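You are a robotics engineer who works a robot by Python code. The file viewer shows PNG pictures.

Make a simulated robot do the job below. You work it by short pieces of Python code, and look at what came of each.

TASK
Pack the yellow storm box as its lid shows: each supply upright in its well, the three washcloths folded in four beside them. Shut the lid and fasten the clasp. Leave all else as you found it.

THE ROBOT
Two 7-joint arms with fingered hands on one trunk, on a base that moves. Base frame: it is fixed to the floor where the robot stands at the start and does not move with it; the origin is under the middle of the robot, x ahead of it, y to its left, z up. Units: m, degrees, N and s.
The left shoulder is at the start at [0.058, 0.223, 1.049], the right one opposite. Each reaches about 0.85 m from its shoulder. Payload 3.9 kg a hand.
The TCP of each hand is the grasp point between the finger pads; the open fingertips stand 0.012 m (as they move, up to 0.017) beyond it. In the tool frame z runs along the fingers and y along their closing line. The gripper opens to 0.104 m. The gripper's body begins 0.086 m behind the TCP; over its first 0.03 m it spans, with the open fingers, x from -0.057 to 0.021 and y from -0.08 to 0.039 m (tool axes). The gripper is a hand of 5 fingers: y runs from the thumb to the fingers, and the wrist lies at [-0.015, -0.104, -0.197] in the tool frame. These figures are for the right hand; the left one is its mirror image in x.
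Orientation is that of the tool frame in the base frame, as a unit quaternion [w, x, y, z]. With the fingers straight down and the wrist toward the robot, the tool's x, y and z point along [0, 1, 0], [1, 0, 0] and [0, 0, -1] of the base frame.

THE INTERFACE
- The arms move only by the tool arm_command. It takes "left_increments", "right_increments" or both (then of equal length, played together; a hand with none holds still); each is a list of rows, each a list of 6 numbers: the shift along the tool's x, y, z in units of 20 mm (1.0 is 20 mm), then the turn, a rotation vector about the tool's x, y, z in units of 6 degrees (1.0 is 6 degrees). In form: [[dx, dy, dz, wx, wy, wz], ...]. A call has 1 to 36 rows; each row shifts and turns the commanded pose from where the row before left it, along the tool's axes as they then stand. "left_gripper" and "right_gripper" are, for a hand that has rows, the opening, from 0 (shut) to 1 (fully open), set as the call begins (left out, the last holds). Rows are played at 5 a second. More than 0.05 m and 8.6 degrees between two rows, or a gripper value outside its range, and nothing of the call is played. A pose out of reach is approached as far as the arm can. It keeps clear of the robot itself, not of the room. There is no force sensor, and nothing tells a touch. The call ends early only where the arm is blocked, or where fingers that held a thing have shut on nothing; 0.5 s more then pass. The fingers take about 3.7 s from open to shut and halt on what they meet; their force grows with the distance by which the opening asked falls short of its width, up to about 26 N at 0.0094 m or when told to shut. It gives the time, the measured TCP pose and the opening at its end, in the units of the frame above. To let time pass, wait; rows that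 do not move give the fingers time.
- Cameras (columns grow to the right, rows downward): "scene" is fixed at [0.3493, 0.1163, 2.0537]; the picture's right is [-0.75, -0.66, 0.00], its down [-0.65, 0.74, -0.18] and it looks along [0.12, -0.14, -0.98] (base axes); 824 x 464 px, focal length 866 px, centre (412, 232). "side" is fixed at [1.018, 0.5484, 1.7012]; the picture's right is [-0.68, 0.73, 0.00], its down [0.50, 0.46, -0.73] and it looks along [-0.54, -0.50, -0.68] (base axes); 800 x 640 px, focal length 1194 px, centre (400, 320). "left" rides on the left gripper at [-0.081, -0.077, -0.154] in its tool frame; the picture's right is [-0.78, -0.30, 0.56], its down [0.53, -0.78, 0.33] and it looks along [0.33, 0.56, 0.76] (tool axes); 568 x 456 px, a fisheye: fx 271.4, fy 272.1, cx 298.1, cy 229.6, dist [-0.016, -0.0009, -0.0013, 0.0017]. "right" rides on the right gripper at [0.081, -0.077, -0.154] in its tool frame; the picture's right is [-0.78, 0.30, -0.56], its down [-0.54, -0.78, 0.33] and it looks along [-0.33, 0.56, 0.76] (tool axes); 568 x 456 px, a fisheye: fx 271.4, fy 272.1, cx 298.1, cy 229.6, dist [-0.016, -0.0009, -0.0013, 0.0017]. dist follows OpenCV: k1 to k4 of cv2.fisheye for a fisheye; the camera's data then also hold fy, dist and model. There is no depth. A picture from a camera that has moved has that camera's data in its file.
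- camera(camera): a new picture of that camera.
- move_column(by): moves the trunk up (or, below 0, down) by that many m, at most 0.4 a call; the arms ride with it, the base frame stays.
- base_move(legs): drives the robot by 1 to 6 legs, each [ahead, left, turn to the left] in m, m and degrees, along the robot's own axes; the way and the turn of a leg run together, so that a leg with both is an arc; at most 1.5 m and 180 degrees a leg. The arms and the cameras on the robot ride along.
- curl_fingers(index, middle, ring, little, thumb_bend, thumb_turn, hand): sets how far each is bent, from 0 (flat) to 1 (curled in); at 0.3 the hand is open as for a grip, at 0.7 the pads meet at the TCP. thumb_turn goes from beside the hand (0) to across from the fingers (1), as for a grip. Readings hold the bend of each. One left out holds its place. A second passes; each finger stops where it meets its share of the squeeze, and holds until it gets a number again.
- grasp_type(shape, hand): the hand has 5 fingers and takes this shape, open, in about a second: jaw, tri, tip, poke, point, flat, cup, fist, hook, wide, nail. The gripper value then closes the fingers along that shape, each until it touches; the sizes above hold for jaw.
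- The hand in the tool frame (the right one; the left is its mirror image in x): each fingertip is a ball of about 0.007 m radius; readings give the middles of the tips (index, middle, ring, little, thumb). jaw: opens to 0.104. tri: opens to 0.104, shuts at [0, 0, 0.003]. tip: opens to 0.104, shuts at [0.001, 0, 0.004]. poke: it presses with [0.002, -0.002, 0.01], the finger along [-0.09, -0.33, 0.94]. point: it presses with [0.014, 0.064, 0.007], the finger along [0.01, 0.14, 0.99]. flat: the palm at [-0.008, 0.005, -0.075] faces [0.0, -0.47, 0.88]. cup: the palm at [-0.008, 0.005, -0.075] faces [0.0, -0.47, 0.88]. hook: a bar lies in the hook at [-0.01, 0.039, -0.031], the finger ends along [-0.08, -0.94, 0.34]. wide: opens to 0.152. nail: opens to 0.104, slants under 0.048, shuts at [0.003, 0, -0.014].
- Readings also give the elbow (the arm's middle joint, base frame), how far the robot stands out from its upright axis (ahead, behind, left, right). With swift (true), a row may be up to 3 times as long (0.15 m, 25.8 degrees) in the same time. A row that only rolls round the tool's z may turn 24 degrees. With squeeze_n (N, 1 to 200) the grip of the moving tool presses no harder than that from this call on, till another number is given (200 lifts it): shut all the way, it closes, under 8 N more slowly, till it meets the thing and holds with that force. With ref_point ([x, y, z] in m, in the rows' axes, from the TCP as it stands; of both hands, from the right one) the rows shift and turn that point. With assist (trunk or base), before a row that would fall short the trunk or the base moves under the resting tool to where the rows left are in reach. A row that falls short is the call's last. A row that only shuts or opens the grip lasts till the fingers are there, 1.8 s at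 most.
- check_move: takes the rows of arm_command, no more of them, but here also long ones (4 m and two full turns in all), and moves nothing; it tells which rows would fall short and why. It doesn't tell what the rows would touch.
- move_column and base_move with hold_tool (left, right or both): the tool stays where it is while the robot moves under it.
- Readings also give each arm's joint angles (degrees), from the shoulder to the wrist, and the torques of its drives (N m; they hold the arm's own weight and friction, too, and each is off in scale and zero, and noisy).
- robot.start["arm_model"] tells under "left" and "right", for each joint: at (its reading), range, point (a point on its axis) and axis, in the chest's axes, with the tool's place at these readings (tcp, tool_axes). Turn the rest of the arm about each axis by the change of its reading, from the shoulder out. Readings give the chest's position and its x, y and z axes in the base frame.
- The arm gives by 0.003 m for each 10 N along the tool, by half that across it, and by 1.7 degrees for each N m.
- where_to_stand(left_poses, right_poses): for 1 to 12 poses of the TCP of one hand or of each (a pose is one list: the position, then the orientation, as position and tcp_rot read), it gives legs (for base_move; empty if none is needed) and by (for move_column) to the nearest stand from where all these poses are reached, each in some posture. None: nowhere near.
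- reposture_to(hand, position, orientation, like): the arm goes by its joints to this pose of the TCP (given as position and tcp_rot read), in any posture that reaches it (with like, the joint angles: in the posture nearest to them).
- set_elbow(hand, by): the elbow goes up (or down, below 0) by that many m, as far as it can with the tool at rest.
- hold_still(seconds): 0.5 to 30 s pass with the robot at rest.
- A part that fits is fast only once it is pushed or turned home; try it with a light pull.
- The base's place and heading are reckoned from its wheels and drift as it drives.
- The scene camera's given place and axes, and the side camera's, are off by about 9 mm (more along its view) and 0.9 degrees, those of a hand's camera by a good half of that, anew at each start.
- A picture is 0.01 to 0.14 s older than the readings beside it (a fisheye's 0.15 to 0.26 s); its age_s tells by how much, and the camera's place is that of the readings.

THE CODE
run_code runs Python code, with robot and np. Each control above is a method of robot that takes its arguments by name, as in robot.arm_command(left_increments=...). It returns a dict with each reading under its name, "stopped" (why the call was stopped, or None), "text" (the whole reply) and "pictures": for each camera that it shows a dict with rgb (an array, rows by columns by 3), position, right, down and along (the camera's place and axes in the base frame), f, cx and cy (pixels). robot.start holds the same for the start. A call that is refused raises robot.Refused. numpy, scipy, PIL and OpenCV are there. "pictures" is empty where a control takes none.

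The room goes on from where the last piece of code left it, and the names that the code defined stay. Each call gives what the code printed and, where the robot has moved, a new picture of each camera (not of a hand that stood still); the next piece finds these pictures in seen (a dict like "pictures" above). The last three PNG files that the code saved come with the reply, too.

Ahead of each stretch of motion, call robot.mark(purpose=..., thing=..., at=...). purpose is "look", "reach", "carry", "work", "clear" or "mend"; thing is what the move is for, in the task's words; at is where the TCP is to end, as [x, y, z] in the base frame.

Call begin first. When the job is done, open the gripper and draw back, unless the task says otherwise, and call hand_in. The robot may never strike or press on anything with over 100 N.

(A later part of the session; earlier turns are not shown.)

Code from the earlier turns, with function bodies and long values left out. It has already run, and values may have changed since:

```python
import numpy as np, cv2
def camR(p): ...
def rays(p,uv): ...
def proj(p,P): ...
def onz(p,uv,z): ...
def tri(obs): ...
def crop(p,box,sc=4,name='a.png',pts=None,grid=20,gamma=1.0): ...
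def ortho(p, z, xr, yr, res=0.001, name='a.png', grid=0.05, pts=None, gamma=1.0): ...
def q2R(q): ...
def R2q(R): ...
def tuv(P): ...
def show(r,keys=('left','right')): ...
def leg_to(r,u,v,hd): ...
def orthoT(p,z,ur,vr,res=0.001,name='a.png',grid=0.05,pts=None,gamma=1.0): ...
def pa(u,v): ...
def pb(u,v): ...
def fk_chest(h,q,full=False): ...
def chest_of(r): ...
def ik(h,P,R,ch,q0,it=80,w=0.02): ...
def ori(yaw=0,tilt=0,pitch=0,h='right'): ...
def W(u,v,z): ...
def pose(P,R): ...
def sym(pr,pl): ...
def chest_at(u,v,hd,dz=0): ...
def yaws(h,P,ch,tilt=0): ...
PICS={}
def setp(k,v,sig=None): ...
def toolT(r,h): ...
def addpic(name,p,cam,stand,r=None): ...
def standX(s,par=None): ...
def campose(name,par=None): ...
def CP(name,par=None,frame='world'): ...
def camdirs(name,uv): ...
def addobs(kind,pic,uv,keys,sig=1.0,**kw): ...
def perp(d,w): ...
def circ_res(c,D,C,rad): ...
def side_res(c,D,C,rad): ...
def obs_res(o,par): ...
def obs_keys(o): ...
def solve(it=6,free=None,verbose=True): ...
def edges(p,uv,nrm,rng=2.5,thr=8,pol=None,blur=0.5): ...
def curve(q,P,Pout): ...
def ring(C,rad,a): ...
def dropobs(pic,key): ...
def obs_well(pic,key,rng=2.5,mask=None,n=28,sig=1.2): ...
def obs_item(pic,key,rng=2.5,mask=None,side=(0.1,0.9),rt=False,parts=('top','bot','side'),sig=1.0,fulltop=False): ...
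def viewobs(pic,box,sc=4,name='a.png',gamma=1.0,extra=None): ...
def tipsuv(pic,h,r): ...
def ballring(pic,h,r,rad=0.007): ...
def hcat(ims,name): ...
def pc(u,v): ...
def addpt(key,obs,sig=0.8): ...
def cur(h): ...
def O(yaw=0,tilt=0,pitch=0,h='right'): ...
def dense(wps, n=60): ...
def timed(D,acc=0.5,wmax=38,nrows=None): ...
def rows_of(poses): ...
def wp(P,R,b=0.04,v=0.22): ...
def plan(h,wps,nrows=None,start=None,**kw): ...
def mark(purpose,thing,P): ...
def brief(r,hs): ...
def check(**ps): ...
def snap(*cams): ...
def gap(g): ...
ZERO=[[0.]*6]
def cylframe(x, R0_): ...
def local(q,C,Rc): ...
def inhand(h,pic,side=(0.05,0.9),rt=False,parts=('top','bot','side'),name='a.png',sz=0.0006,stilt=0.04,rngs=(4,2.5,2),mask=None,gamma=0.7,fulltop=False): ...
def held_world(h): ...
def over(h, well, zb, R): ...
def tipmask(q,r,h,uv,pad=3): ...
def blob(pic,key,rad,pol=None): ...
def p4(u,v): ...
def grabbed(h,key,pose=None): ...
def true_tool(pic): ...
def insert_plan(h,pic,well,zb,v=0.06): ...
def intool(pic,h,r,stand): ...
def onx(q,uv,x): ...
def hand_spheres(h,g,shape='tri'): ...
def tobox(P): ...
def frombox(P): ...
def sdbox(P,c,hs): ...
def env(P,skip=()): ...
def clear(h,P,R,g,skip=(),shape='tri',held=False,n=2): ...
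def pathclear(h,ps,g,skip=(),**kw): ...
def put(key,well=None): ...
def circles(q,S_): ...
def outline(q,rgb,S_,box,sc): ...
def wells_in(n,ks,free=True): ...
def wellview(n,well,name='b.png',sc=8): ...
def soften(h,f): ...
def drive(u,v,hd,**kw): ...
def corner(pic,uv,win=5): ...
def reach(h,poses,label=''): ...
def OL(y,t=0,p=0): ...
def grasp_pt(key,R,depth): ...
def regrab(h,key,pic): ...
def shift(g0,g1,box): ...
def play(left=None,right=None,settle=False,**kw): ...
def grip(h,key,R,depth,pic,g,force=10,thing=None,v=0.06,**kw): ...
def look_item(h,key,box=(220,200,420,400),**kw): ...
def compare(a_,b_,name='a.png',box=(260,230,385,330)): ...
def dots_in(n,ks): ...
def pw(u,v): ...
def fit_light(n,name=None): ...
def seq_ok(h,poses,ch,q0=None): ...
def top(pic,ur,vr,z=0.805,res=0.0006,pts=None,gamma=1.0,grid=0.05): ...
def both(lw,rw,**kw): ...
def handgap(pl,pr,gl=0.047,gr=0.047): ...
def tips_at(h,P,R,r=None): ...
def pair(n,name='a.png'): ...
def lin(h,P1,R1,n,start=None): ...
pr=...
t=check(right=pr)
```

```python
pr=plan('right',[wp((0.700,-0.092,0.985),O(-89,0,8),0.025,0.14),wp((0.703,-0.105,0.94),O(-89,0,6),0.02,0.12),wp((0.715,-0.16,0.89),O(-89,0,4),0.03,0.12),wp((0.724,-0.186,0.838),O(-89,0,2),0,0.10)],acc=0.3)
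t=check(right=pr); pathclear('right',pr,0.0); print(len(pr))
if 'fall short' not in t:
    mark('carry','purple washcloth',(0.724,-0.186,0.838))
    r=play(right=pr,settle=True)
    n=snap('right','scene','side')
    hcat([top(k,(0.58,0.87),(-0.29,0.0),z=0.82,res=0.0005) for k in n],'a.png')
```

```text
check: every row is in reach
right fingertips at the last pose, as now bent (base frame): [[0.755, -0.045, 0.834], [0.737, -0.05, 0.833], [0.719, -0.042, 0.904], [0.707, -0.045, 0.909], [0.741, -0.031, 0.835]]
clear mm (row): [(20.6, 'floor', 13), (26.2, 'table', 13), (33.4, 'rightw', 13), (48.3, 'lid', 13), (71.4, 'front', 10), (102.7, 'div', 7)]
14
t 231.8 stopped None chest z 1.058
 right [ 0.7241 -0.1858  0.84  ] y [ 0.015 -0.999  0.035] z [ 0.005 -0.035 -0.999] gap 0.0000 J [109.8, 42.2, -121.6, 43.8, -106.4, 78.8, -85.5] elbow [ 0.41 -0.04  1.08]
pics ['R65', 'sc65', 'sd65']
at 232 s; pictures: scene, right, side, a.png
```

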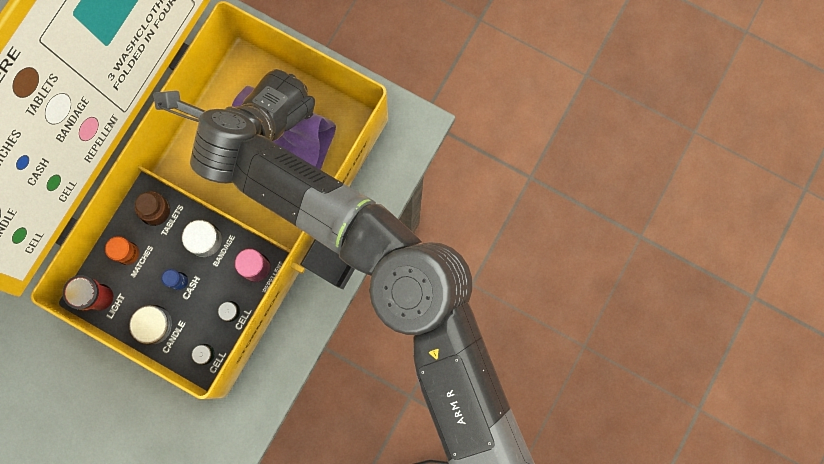

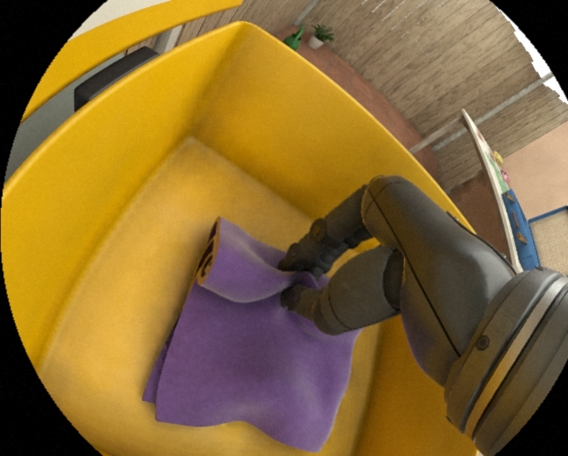

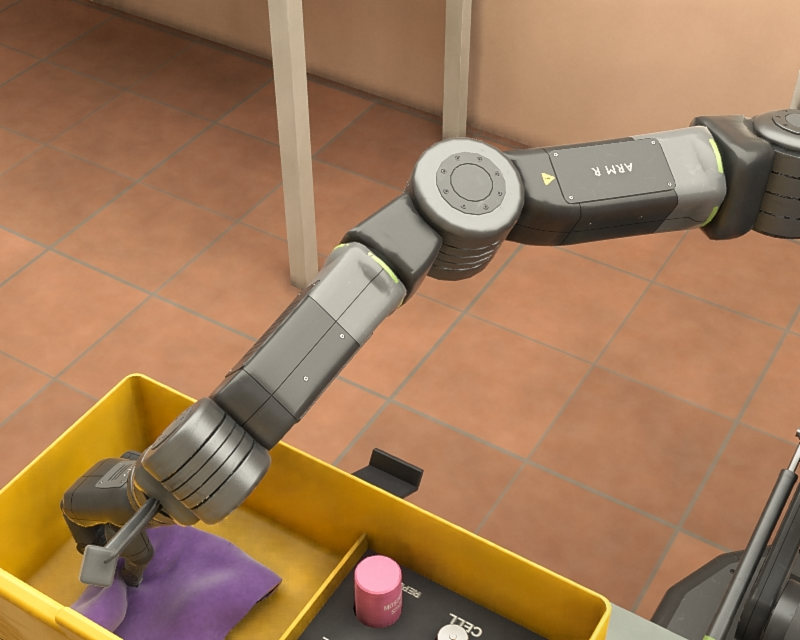

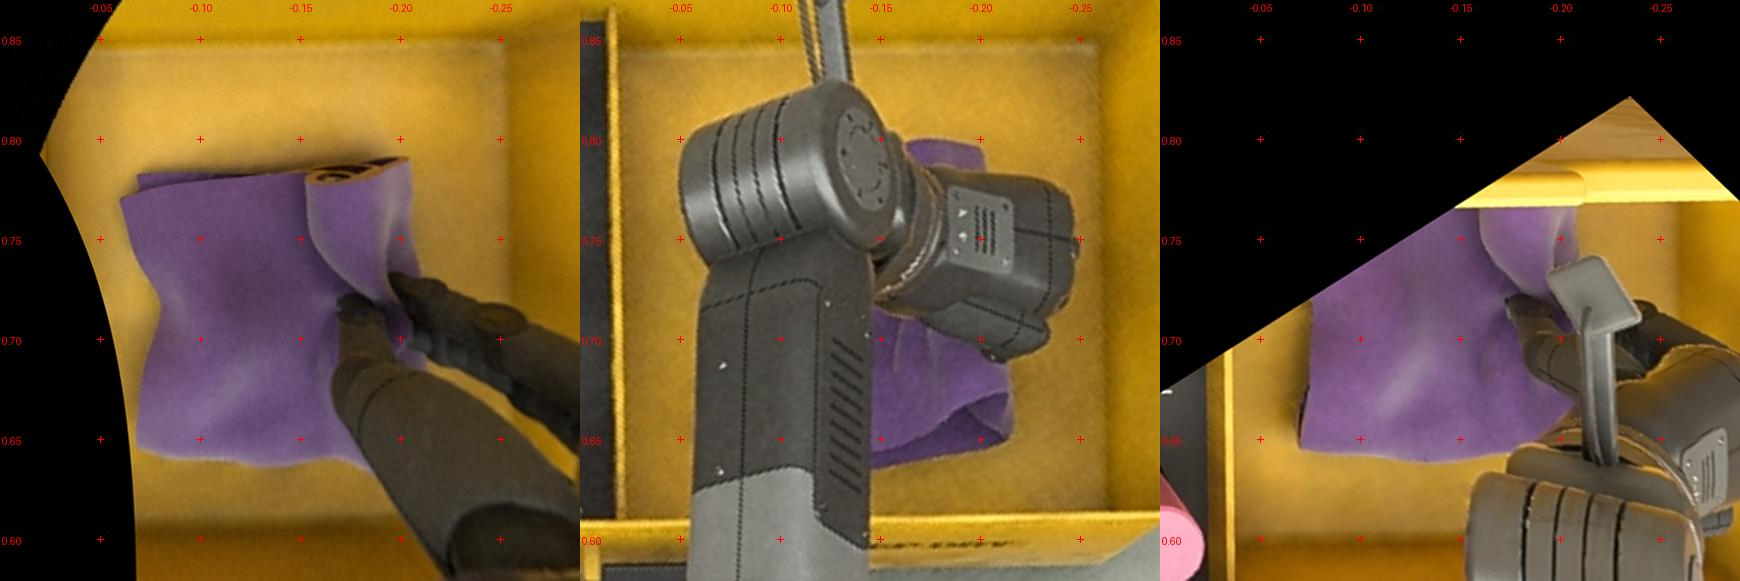

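```python
p0=lin('right',(0.724,-0.198,0.841),O(-89,0,3),4)
pr_=plan('right',[wp((0.722,-0.196,0.875),O(-89,0,6),0.02,0.12),wp((0.70,-0.13,0.985),O(-85,0,6),0.05),wp((0.62,0.30,0.985),O(-15,0,0),0)],start=p0[-1])
pr=p0+pr_[1:]; print(len(pr)); t=check(right=pr); pathclear('right',pr[:5],0.025); pathclear('right',pr[4:],0.047)
if 'fall short' not in t:
    mark('clear','purple washcloth',(0.62,0.30,0.985))
    r=play(right=pr,right_gripper=gap(0.047),settle=True)
    n=snap('right','scene','side')
    hcat([top(k,(0.58,0.87),(-0.29,0.0),z=0.82,res=0.0005) for k in n[1:]],'a.png')
```

```text
21
check: every row is in reach
right fingertips at the last pose, as now bent (base frame): [[0.551, 0.422, 0.979], [0.551, 0.403, 0.978], [0.542, 0.387, 1.049], [0.542, 0.375, 1.054], [0.534, 0.412, 0.98]]
clear mm (row): [(17.1, 'rightw', 4), (22.2, 'floor', 1), (27.8, 'table', 1), (48.9, 'lid', 4)]
clear mm (row): [(13.1, 'rightw', 1), (26.0, 'floor', 1), (31.6, 'table', 1), (48.7, 'leftw', 13), (49.8, 'lid', 1), (55.9, 'front', 13)]
t 237.5 stopped None chest z 1.058
 right [0.6196 0.3003 0.9837] y [ 0.966 -0.26  -0.005] z [-0.007 -0.004 -1.   ] gap 0.0476 J [130.3, 28.4, -102.7, 106.7, -100.6, 85.8, -87.8] elbow [0.41 0.03 1.2 ]
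pics ['R66', 'sc66', 'sd66']
at 238 s; pictures: scene, right, side, a.png
```

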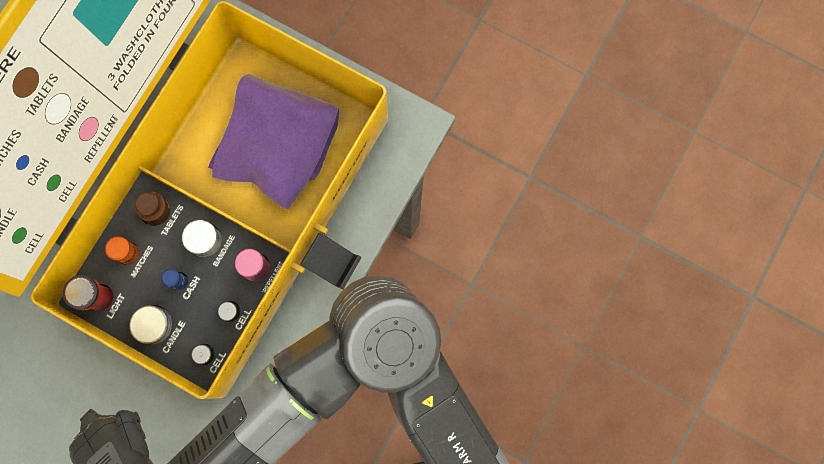

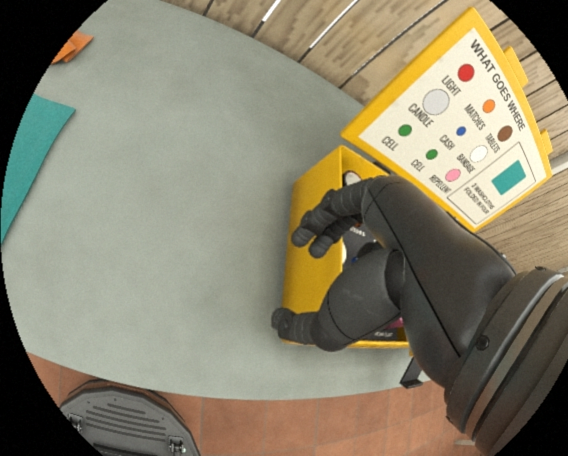

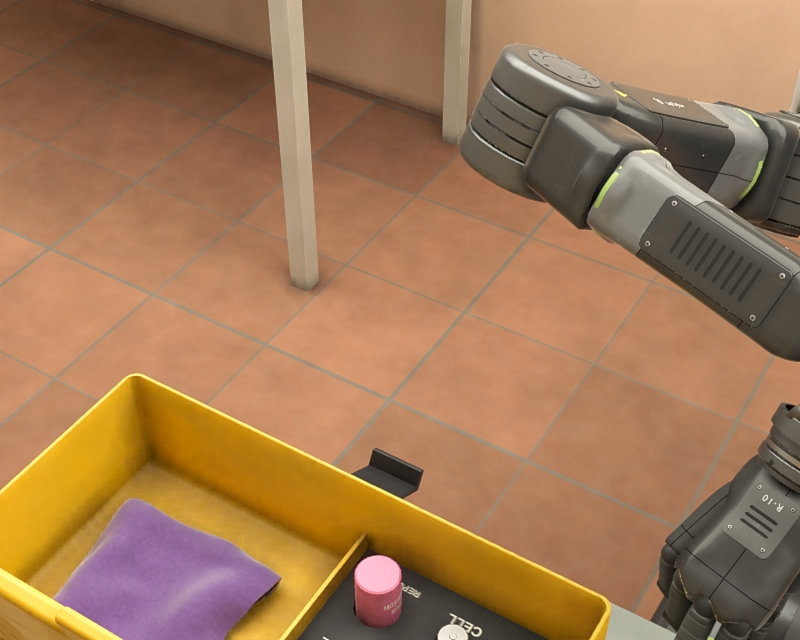

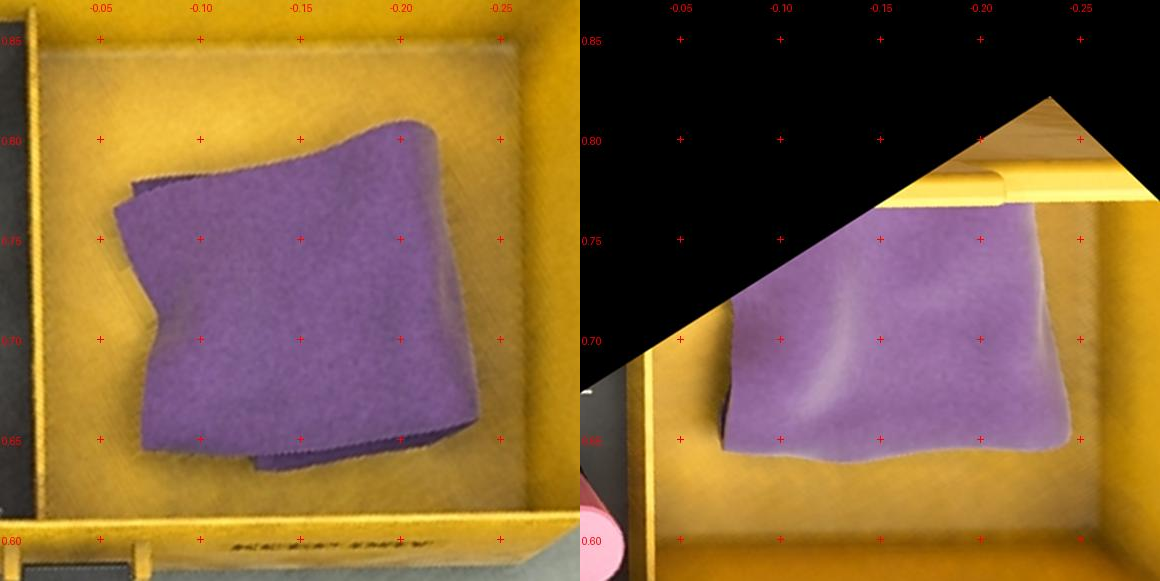

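```python
acc_=[]
for k in range(6): acc_.append(robot.camera(camera='scene')['pictures']['scene']['rgb'].astype(float))
p=dict(PICS['sc66']['p']); p['rgb']=np.mean(acc_,0).astype(np.uint8)
crop(p,(195,60,355,220),6,'a.png',gamma=0.7)
crop(PICS['sd66']['p'],(40,480,300,640),4,'b.png',gamma=0.9)
crop(PICS['R65']['p'],(120,190,380,456),3.5,'c.png',gamma=0.8)
```

```text
at 238 s; pictures: a.png, b.png, c.png
```

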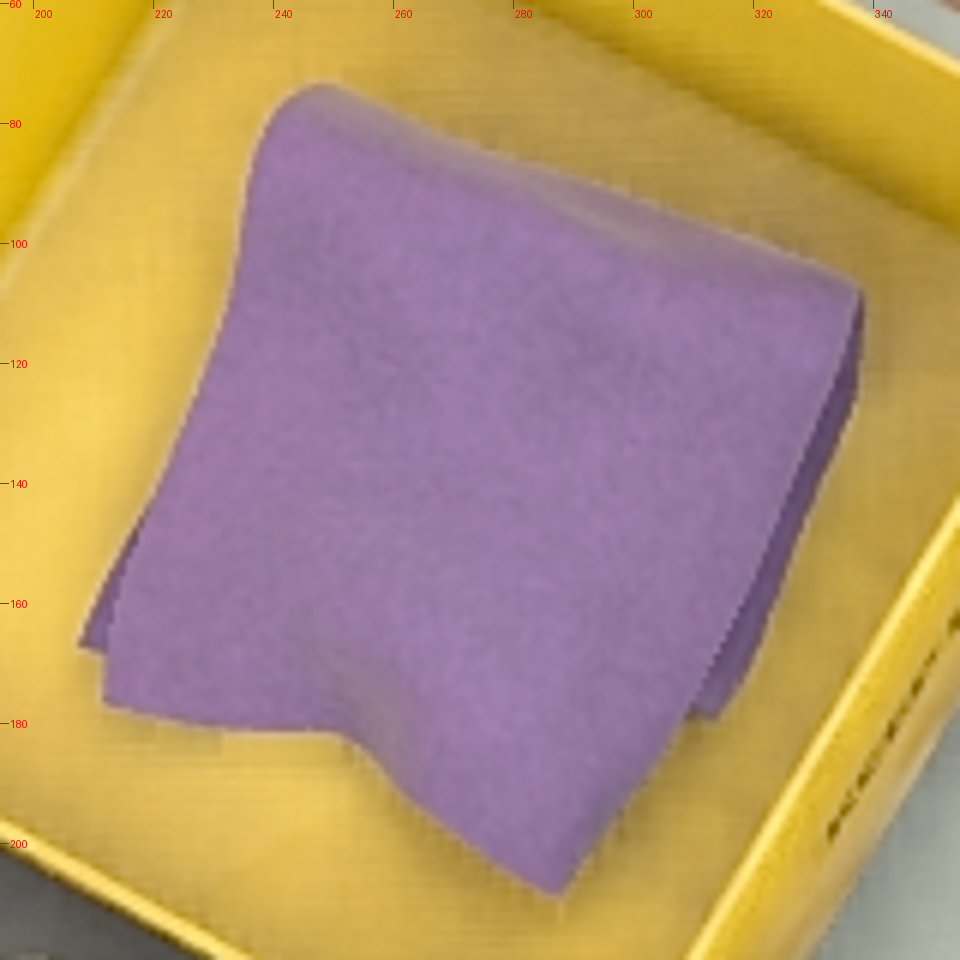

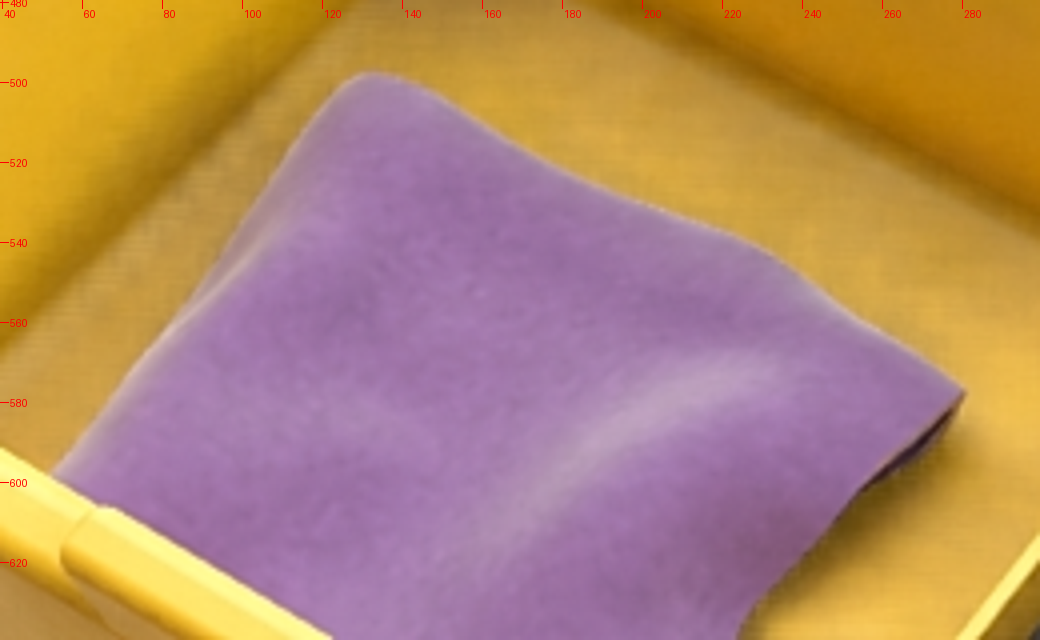

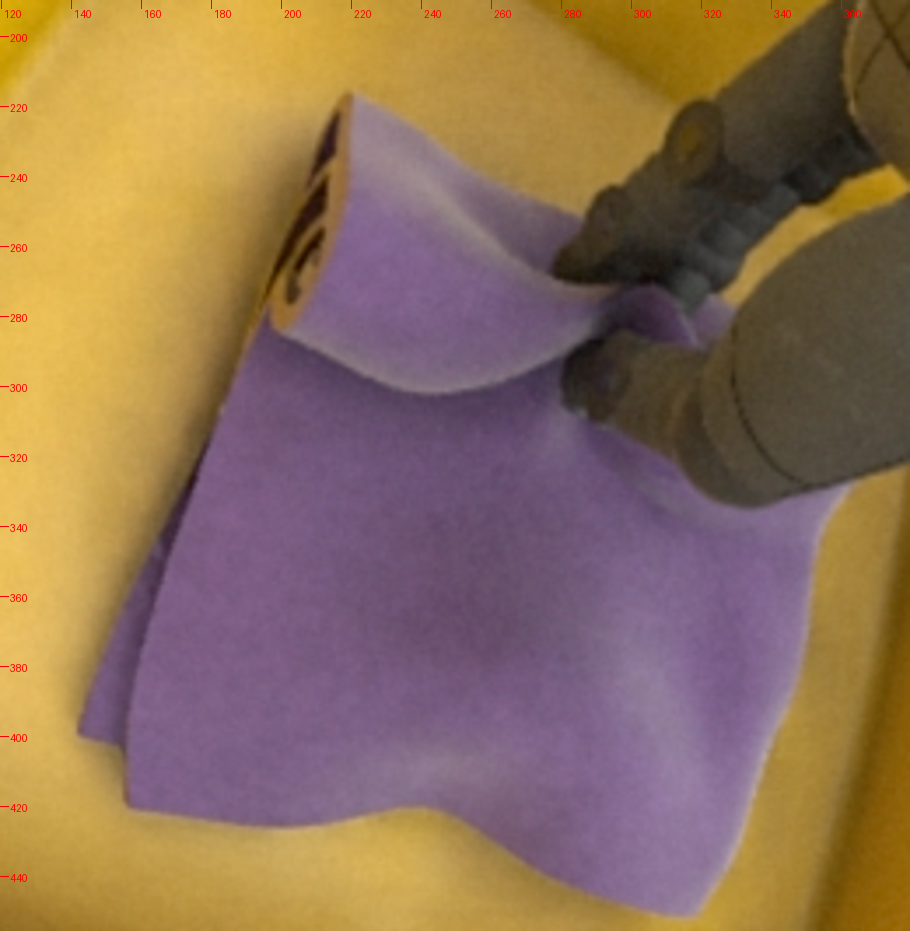

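```python
crop(PICS['R65']['p'],(130,270,230,430),6,'a.png',gamma=0.7)
for uv in ((165,345),(183,305),(142,399),(156,419)): print(uv,onz(CP('R65'),uv,0.812),onz(CP('R65'),uv,0.825))
for a,b in (((281,577),(287,208)),((132,498),(336,107)),((225,540),(306,178))): print(tri([(CP('sd66'),a),(CP('sc66'),b)]))
print(tri([(CP('R65'),(142,399)),(CP('sc66'),(207.5,167))]),tri([(CP('R65'),(156,419)),(CP('sc66'),(211.5,176.5))]),tri([(CP('R65'),(238,420)),(CP('sc66'),(251,182))]))
print(onz(CP('sc66'),(313,179),0.812))
crop(PICS['sd64']['p'],(50,420,220,600),5,'b.png',gamma=0.8)
```

```text
(165, 345) [ 0.782  -0.1068  0.812 ] [ 0.7835 -0.1063  0.825 ]
(183, 305) [ 0.7826 -0.1363  0.812 ] [ 0.7841 -0.1337  0.825 ]
(142, 399) [ 0.7818 -0.067   0.812 ] [ 0.7833 -0.0695  0.825 ]
(156, 419) [ 0.7691 -0.0583  0.812 ] [ 0.7716 -0.0613  0.825 ]
(array([ 0.646, -0.071,  0.822]), array([0.0006, 0.0006]))
(array([ 0.6585, -0.2319,  0.8384]), array([0.0021, 0.0021]))
(array([ 0.6454, -0.1258,  0.8339]), array([0.0047, 0.0047]))
(array([ 0.7818, -0.0667,  0.8111]), array([0.0002, 0.0002])) (array([ 0.769 , -0.0577,  0.8107]), array([0.0004, 0.0004])) (array([ 0.7155, -0.0788,  0.8092]), array([0.0008, 0.0008]))
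[ 0.6383 -0.1288  0.812 ]
at 238 s; pictures: a.png, b.png
```

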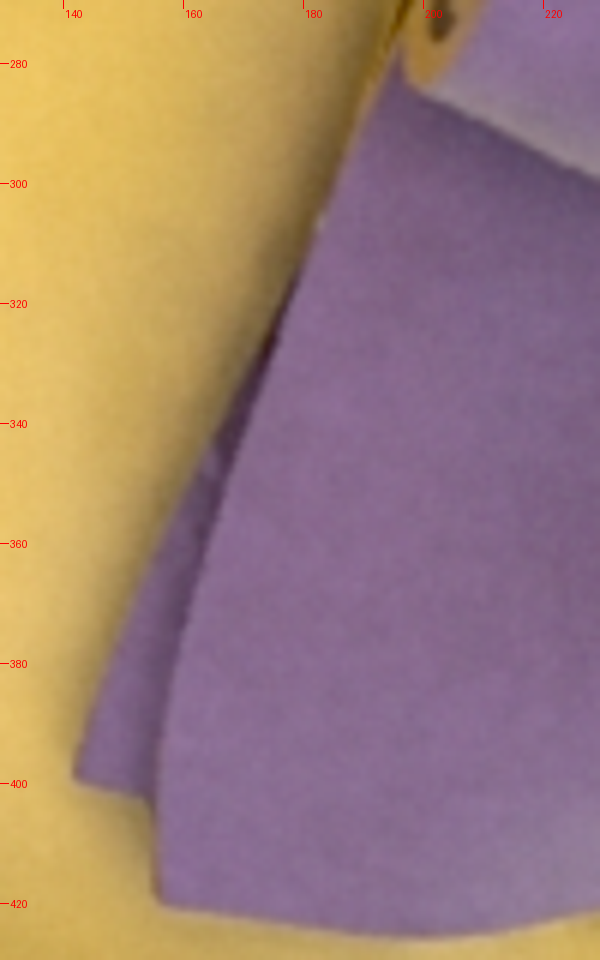

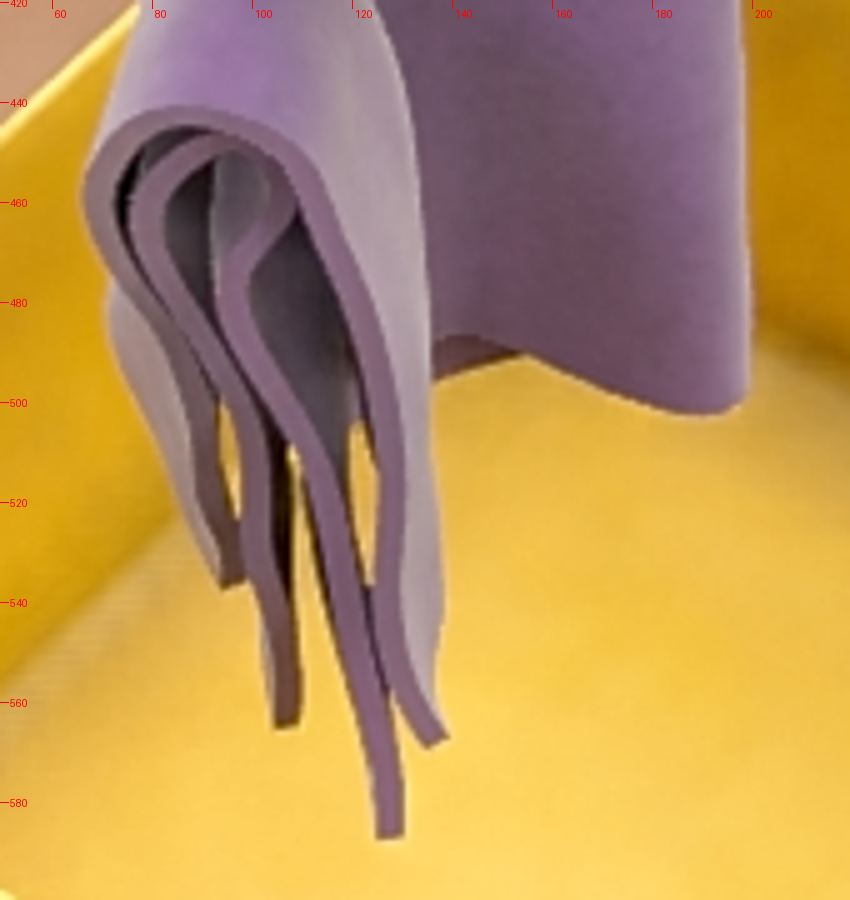

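```python
def tcp_for_thumb(C,R,g): return np.array(C)-R@np.array([0,-(g/2+0.0075),0.003])
R1=O(-82,0,20); TH=np.array([0.7095,-0.193,0.8265]); P1=tcp_for_thumb(TH,R1,0.034)
R2=O(-84,0,-10); P2=tcp_for_thumb(TH+[-0.003,0.04,0],R2,0.044); print(P1,P2)
print(clear('right',P1,R1,0.034,n=4),clear('right',P2,R2,0.044,n=4))
H1=P1+[-0.002,0.012,0.05]
pr=plan('right',[wp((0.69,-0.10,0.99),O(-80,0,10),0.07),wp(H1,R1,0,0.16)])
t=check(right=pr+[(P1,R1),(P2,R2),(P2+[0,0,0.15],O(-89,0,5)),(np.array([0.69,-0.235,0.975]),O(-89,0,15)),(np.array([0.72,-0.085,0.838]),O(-89,0,10))]); pathclear('right',pr,0.04); print(len(pr))
if 'fall short' not in t:
    mark('mend','purple washcloth',H1)
    r=play(right=pr,right_gripper=gap(0.034),settle=True)
    n=snap('right','scene','side')
    hcat([top(k,(0.58,0.87),(-0.29,0.0),z=0.825,res=0.0005) for k in n[:1]],'a.png')
```

```text
[ 0.7126 -0.2148  0.8377] [ 0.7096 -0.1824  0.8243]
[(11.1, 'rightw'), (11.9, 'floor'), (17.5, 'table'), (51.1, 'front')] [(1.8, 'floor'), (7.4, 'table'), (21.1, 'rightw'), (59.7, 'front')]
check: every row is in reach
right fingertips at the last pose, as now bent (base frame): [[0.737, 0.027, 0.837], [0.721, 0.022, 0.837], [0.695, 0.065, 0.889], [0.683, 0.066, 0.895], [0.717, 0.084, 0.828]]
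clear mm (row): [(21.8, 'rightw', 15), (48.7, 'leftw', 4), (56.1, 'front', 4), (60.9, 'floor', 15), (66.5, 'table', 15), (86.0, 'repel', 8)]
16
t 241.0 stopped None chest z 1.058
 right [ 0.7113 -0.2033  0.8846] y [ 0.132 -0.932  0.339] z [ 0.052 -0.335 -0.941] gap 0.0311 J [115.4, 49.5, -122.8, 64.3, -128.8, 83.4, -77.4] elbow [ 0.37 -0.07  1.1 ]
pics ['R67', 'sc67', 'sd67']
at 241 s; pictures: scene, right, side, a.png
```

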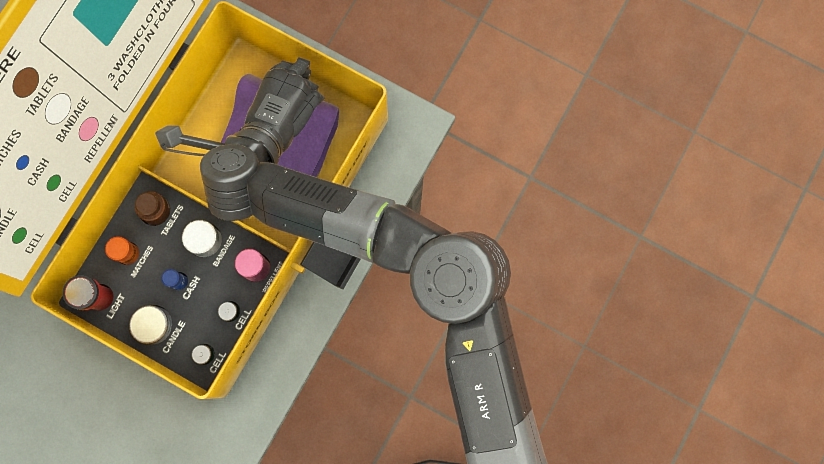

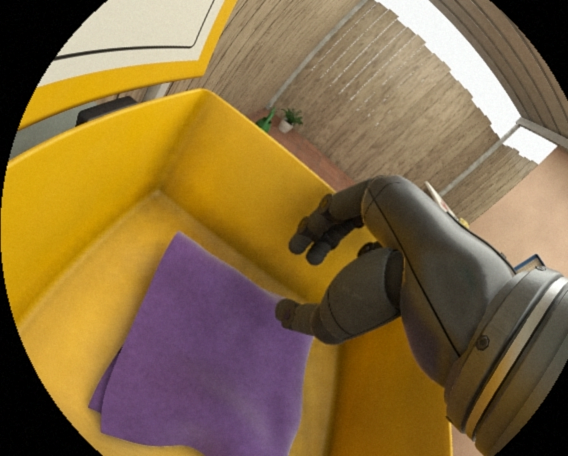

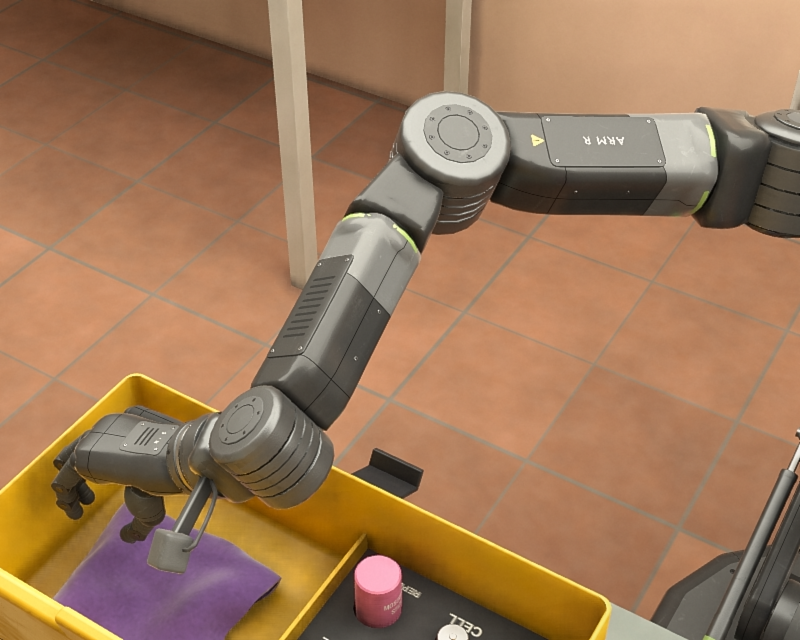

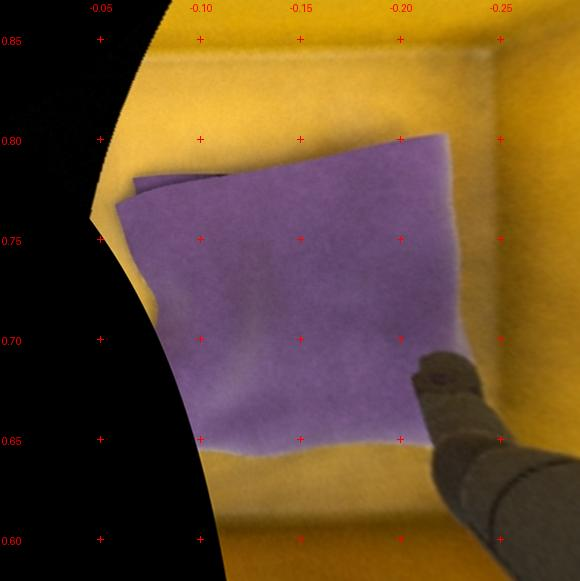

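```python
pr=plan('right',[wp(P1+[0,0,0.0005],R1,0,0.08)])
mark('mend','purple washcloth',P2)
r=play(right=pr)
pr=plan('right',[wp(P2+[0,0,0.0005],R2,0,0.08)],start=pr[-1]); pathclear('right',pr,0.042)
r=play(right=pr,right_gripper=gap(0.044),settle=True)
n=snap('right','scene','side')
hcat([top(k,(0.58,0.87),(-0.29,0.0),z=0.825,res=0.0005) for k in n[:1]],'a.png')
```

```text
t 242.7 stopped None chest z 1.058
 right [ 0.7123 -0.2137  0.84  ] y [ 0.127 -0.933  0.338] z [ 0.047 -0.334 -0.941] gap 0.0322 J [109.6, 48.4, -123.0, 60.3, -129.2, 79.1, -74.8] elbow [ 0.38 -0.07  1.08]
clear mm (row): [(2.4, 'floor', 5), (8.0, 'table', 5), (9.9, 'rightw', 1), (52.1, 'front', 1)]
t 244.3 stopped None chest z 1.058
 right [ 0.7099 -0.1823  0.8264] y [ 0.101 -0.979 -0.177] z [-0.018  0.176 -0.984] gap 0.0414 J [106.4, 47.8, -110.1, 43.2, -102.5, 78.2, -97.7] elbow [ 0.39 -0.06  1.07]
pics ['R68', 'sc68', 'sd68']
at 245 s; pictures: scene, right, side, a.png
```

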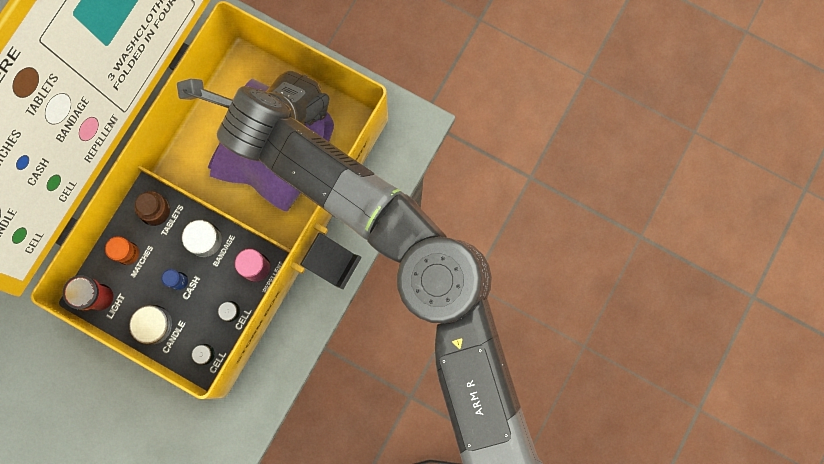

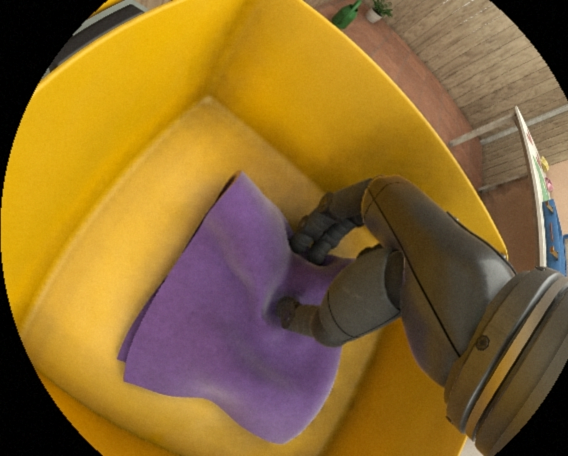

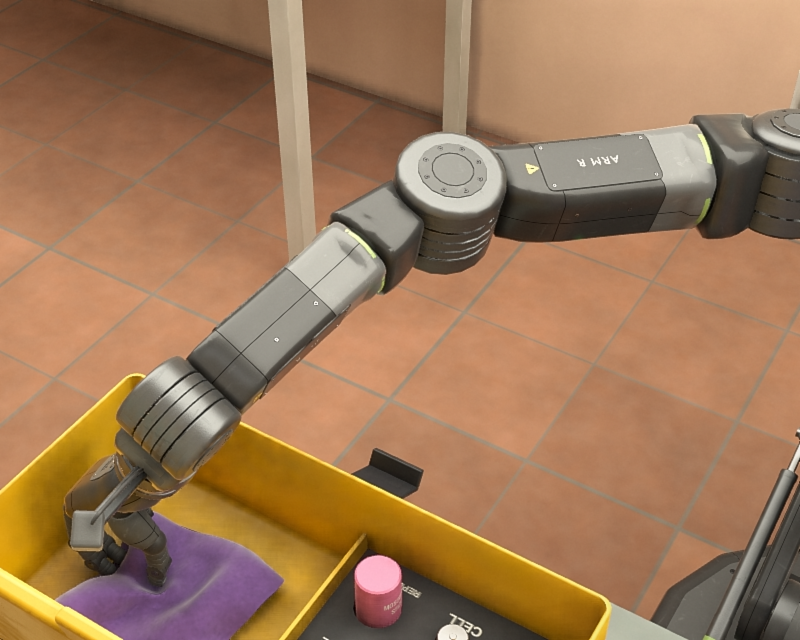

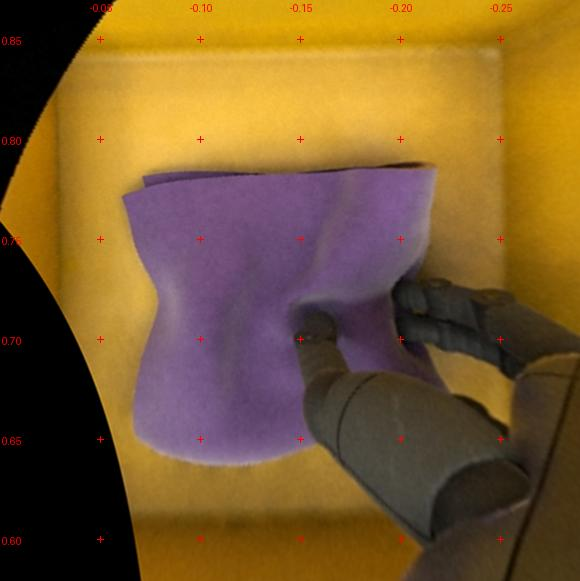

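```python
r=play(right=ZERO,right_gripper=0,settle=True); print(r['right_fingertips'])
n=snap('right','side')
crop(PICS[n[0]]['p'],(100,140,400,456),3,'a.png',gamma=0.8,grid=50)
```

```text
t 245.9 stopped None chest z 1.058
 right [ 0.71   -0.182   0.8263] y [ 0.101 -0.979 -0.175] z [-0.018  0.174 -0.985] gap 0.0196 J [106.4, 47.6, -110.2, 43.1, -102.6, 78.2, -97.7] elbow [ 0.39 -0.06  1.07]
[[0.0079, 0.0137, 0.0042], [-0.0076, 0.0126, 0.0032], [-0.0248, -0.0048, -0.0647], [-0.0376, -0.0061, -0.0697], [0.0016, -0.0122, 0.0018]]
pics ['R69', 'sd69']
at 247 s; pictures: scene, right, side, a.png
```

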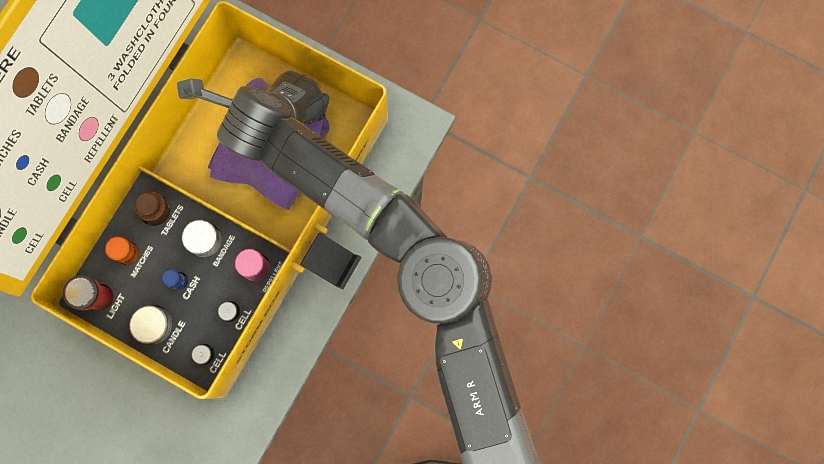

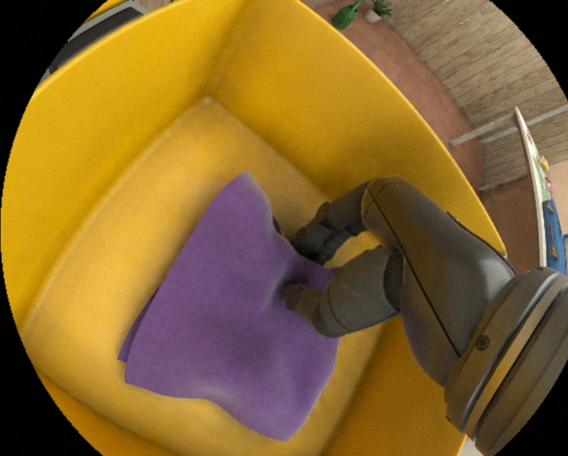

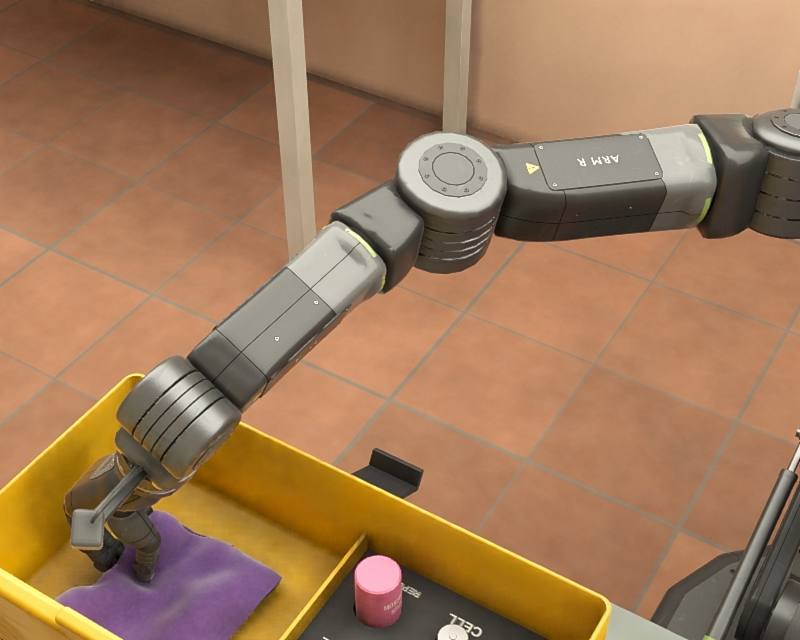

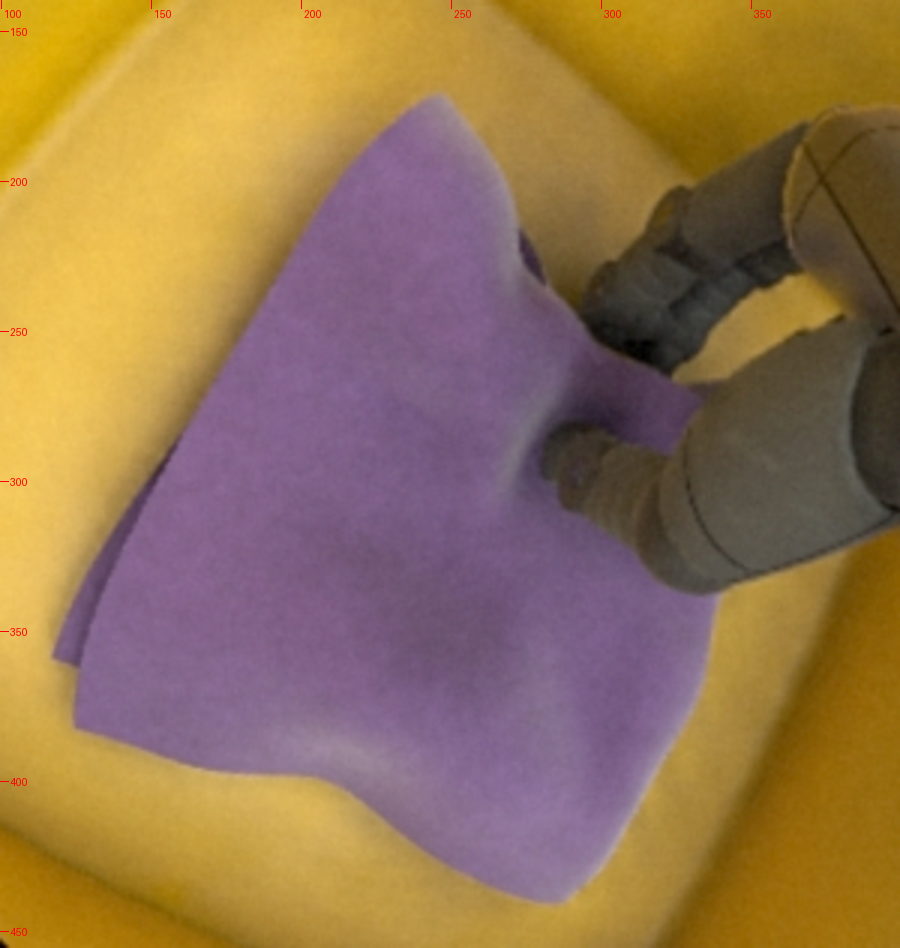

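```python
pr=plan('right',[wp((0.706,-0.170,0.90),O(-86,0,-3),0.04,0.13),wp((0.695,-0.175,0.995),O(-89,0,8),0,0.13)],acc=0.35)
t=check(right=pr)
mark('mend','purple washcloth',(0.695,-0.175,0.995))
r=play(right=pr,settle=True); print(r['right_fingertips'])
n=snap('right','side','scene')
crop(PICS[n[1]]['p'],(20,380,280,640),4,'a.png',gamma=0.8)
```

```text
check: every row is in reach
right fingertips at the last pose, as now bent (base frame): [[0.725, -0.051, 0.992], [0.71, -0.053, 0.992], [0.687, -0.03, 1.057], [0.675, -0.031, 1.062], [0.714, -0.027, 0.991]]
t 248.7 stopped None chest z 1.058
 right [ 0.6951 -0.1742  0.9937] y [ 0.014 -0.99   0.138] z [-0.001 -0.138 -0.99 ] gap 0.0084 J [125.1, 46.5, -115.1, 56.3, -117.5, 97.3, -89.1] elbow [ 0.37 -0.06  1.14]
[[0.0089, 0.0125, 0.0035], [-0.0138, 0.0087, 0.0028], [-0.0248, -0.0048, -0.0647], [-0.0376, -0.0061, -0.0697], [0.002, -0.011, 0.0021]]
pics ['R70', 'sd70', 'sc70']
at 250 s; pictures: scene, right, side, a.png
```

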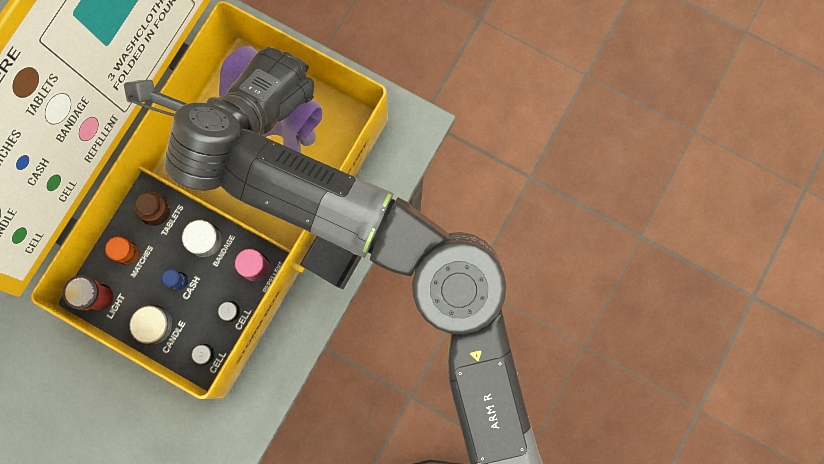

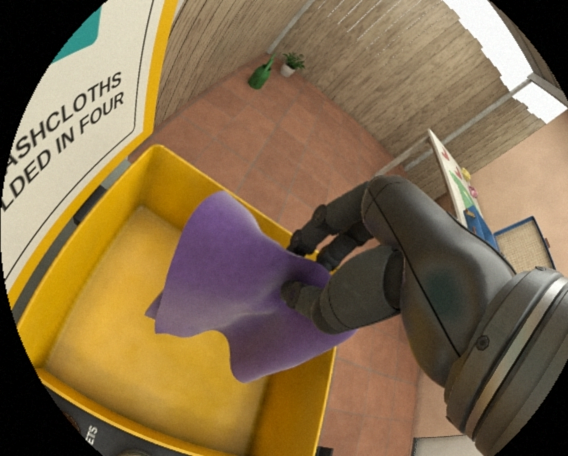

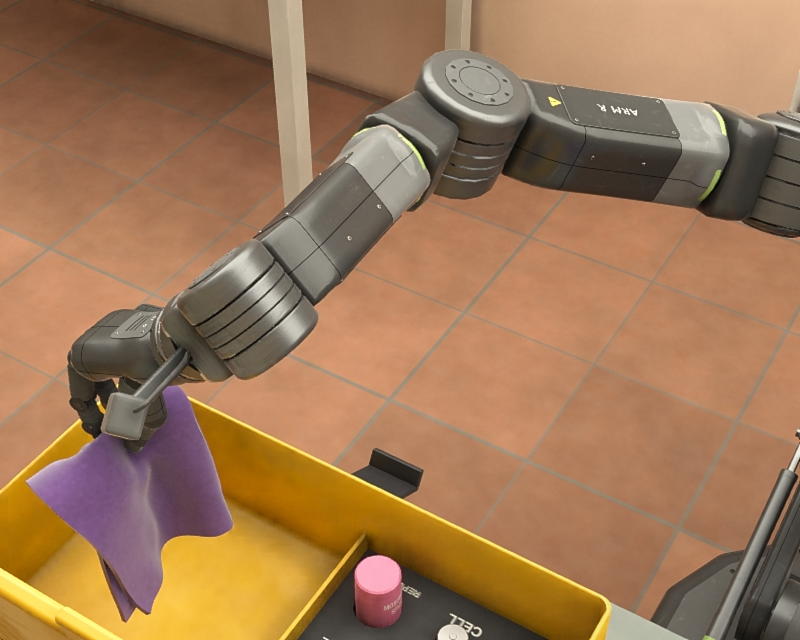

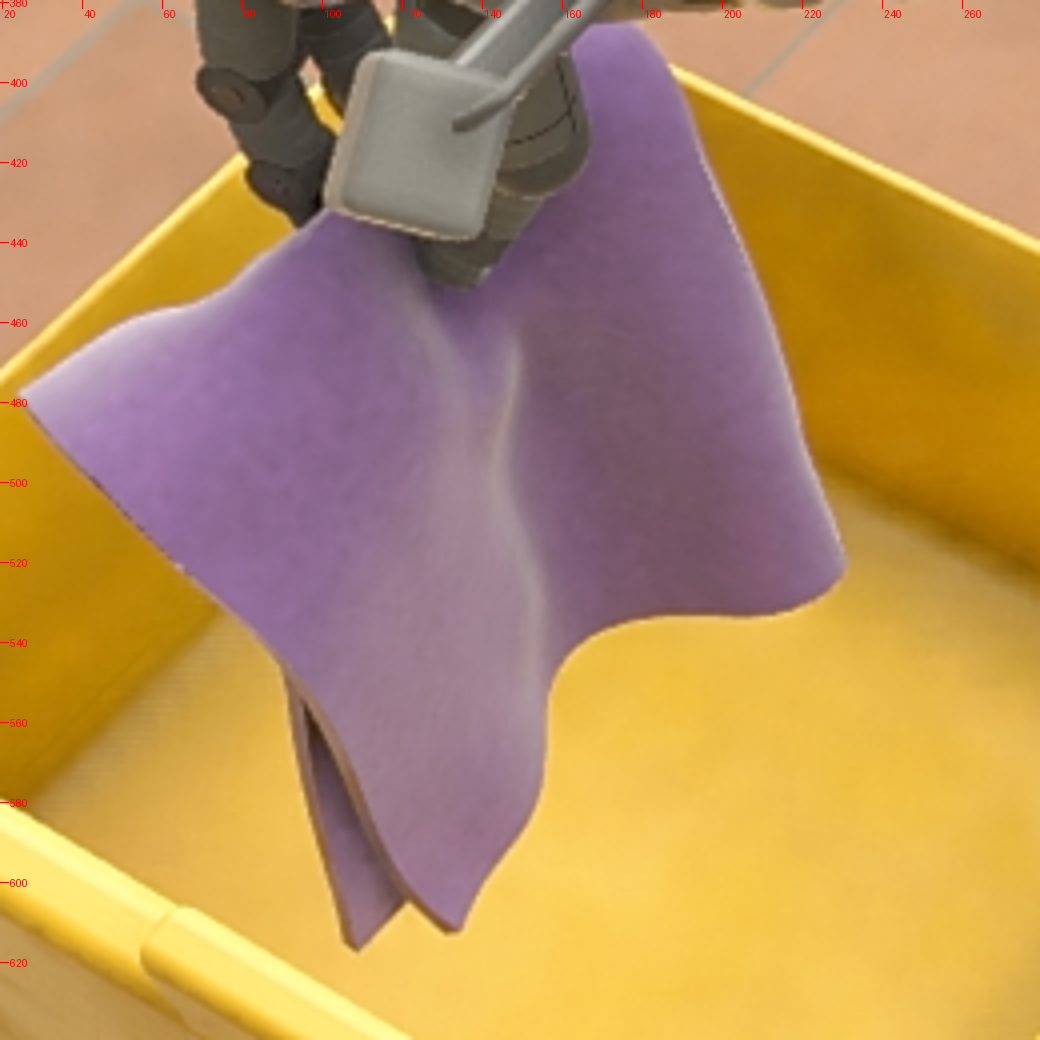

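```python
print('fold far',tri([(CP('sd70'),(26,478)),(CP('R70'),(215,195))]))
print('end far',tri([(CP('sd70'),(134,612)),(CP('R70'),(155,333))]),tri([(CP('sd70'),(108,617)),(CP('R70'),(145,315))]))
print('end near',tri([(CP('sd70'),(228,527)),(CP('R70'),(241,381))]))
print('end mid',tri([(CP('sd70'),(165,540)),(CP('R70'),(222,333))]))
print('fold near',tri([(CP('sd70'),(175,386)),(CP('R70'),(353,332))]))
crop(PICS['sc70']['p'],(200,30,340,170),7,'a.png',gamma=0.8)
for z in (0.86,0.9,0.98): print(z,onz(CP('sc70'),(322,112),z),onz(CP('sc70'),(315,140),z))
```

```text
fold far (array([ 0.7728, -0.1944,  1.001 ]), array([0.0058, 0.0058]))
end far (array([ 0.7609, -0.119 ,  0.879 ]), array([0.0062, 0.0062])) (array([ 0.7769, -0.1296,  0.8829]), array([0.0074, 0.0074]))
end near (array([ 0.6635, -0.108 ,  0.8862]), array([0.0008, 0.0008]))
end mid (array([ 0.6982, -0.147 ,  0.8811]), array([0.0008, 0.0008]))
fold near (array([ 0.6512, -0.1503,  1.0158]), array([0.0067, 0.0067]))
0.86 [ 0.6679 -0.212   0.86  ] [ 0.655  -0.1715  0.86  ]
0.9 [ 0.6579 -0.2028  0.9   ] [ 0.6454 -0.1636  0.9   ]
0.98 [ 0.6378 -0.1842  0.98  ] [ 0.6262 -0.1478  0.98  ]
at 250 s; pictures: a.png
```

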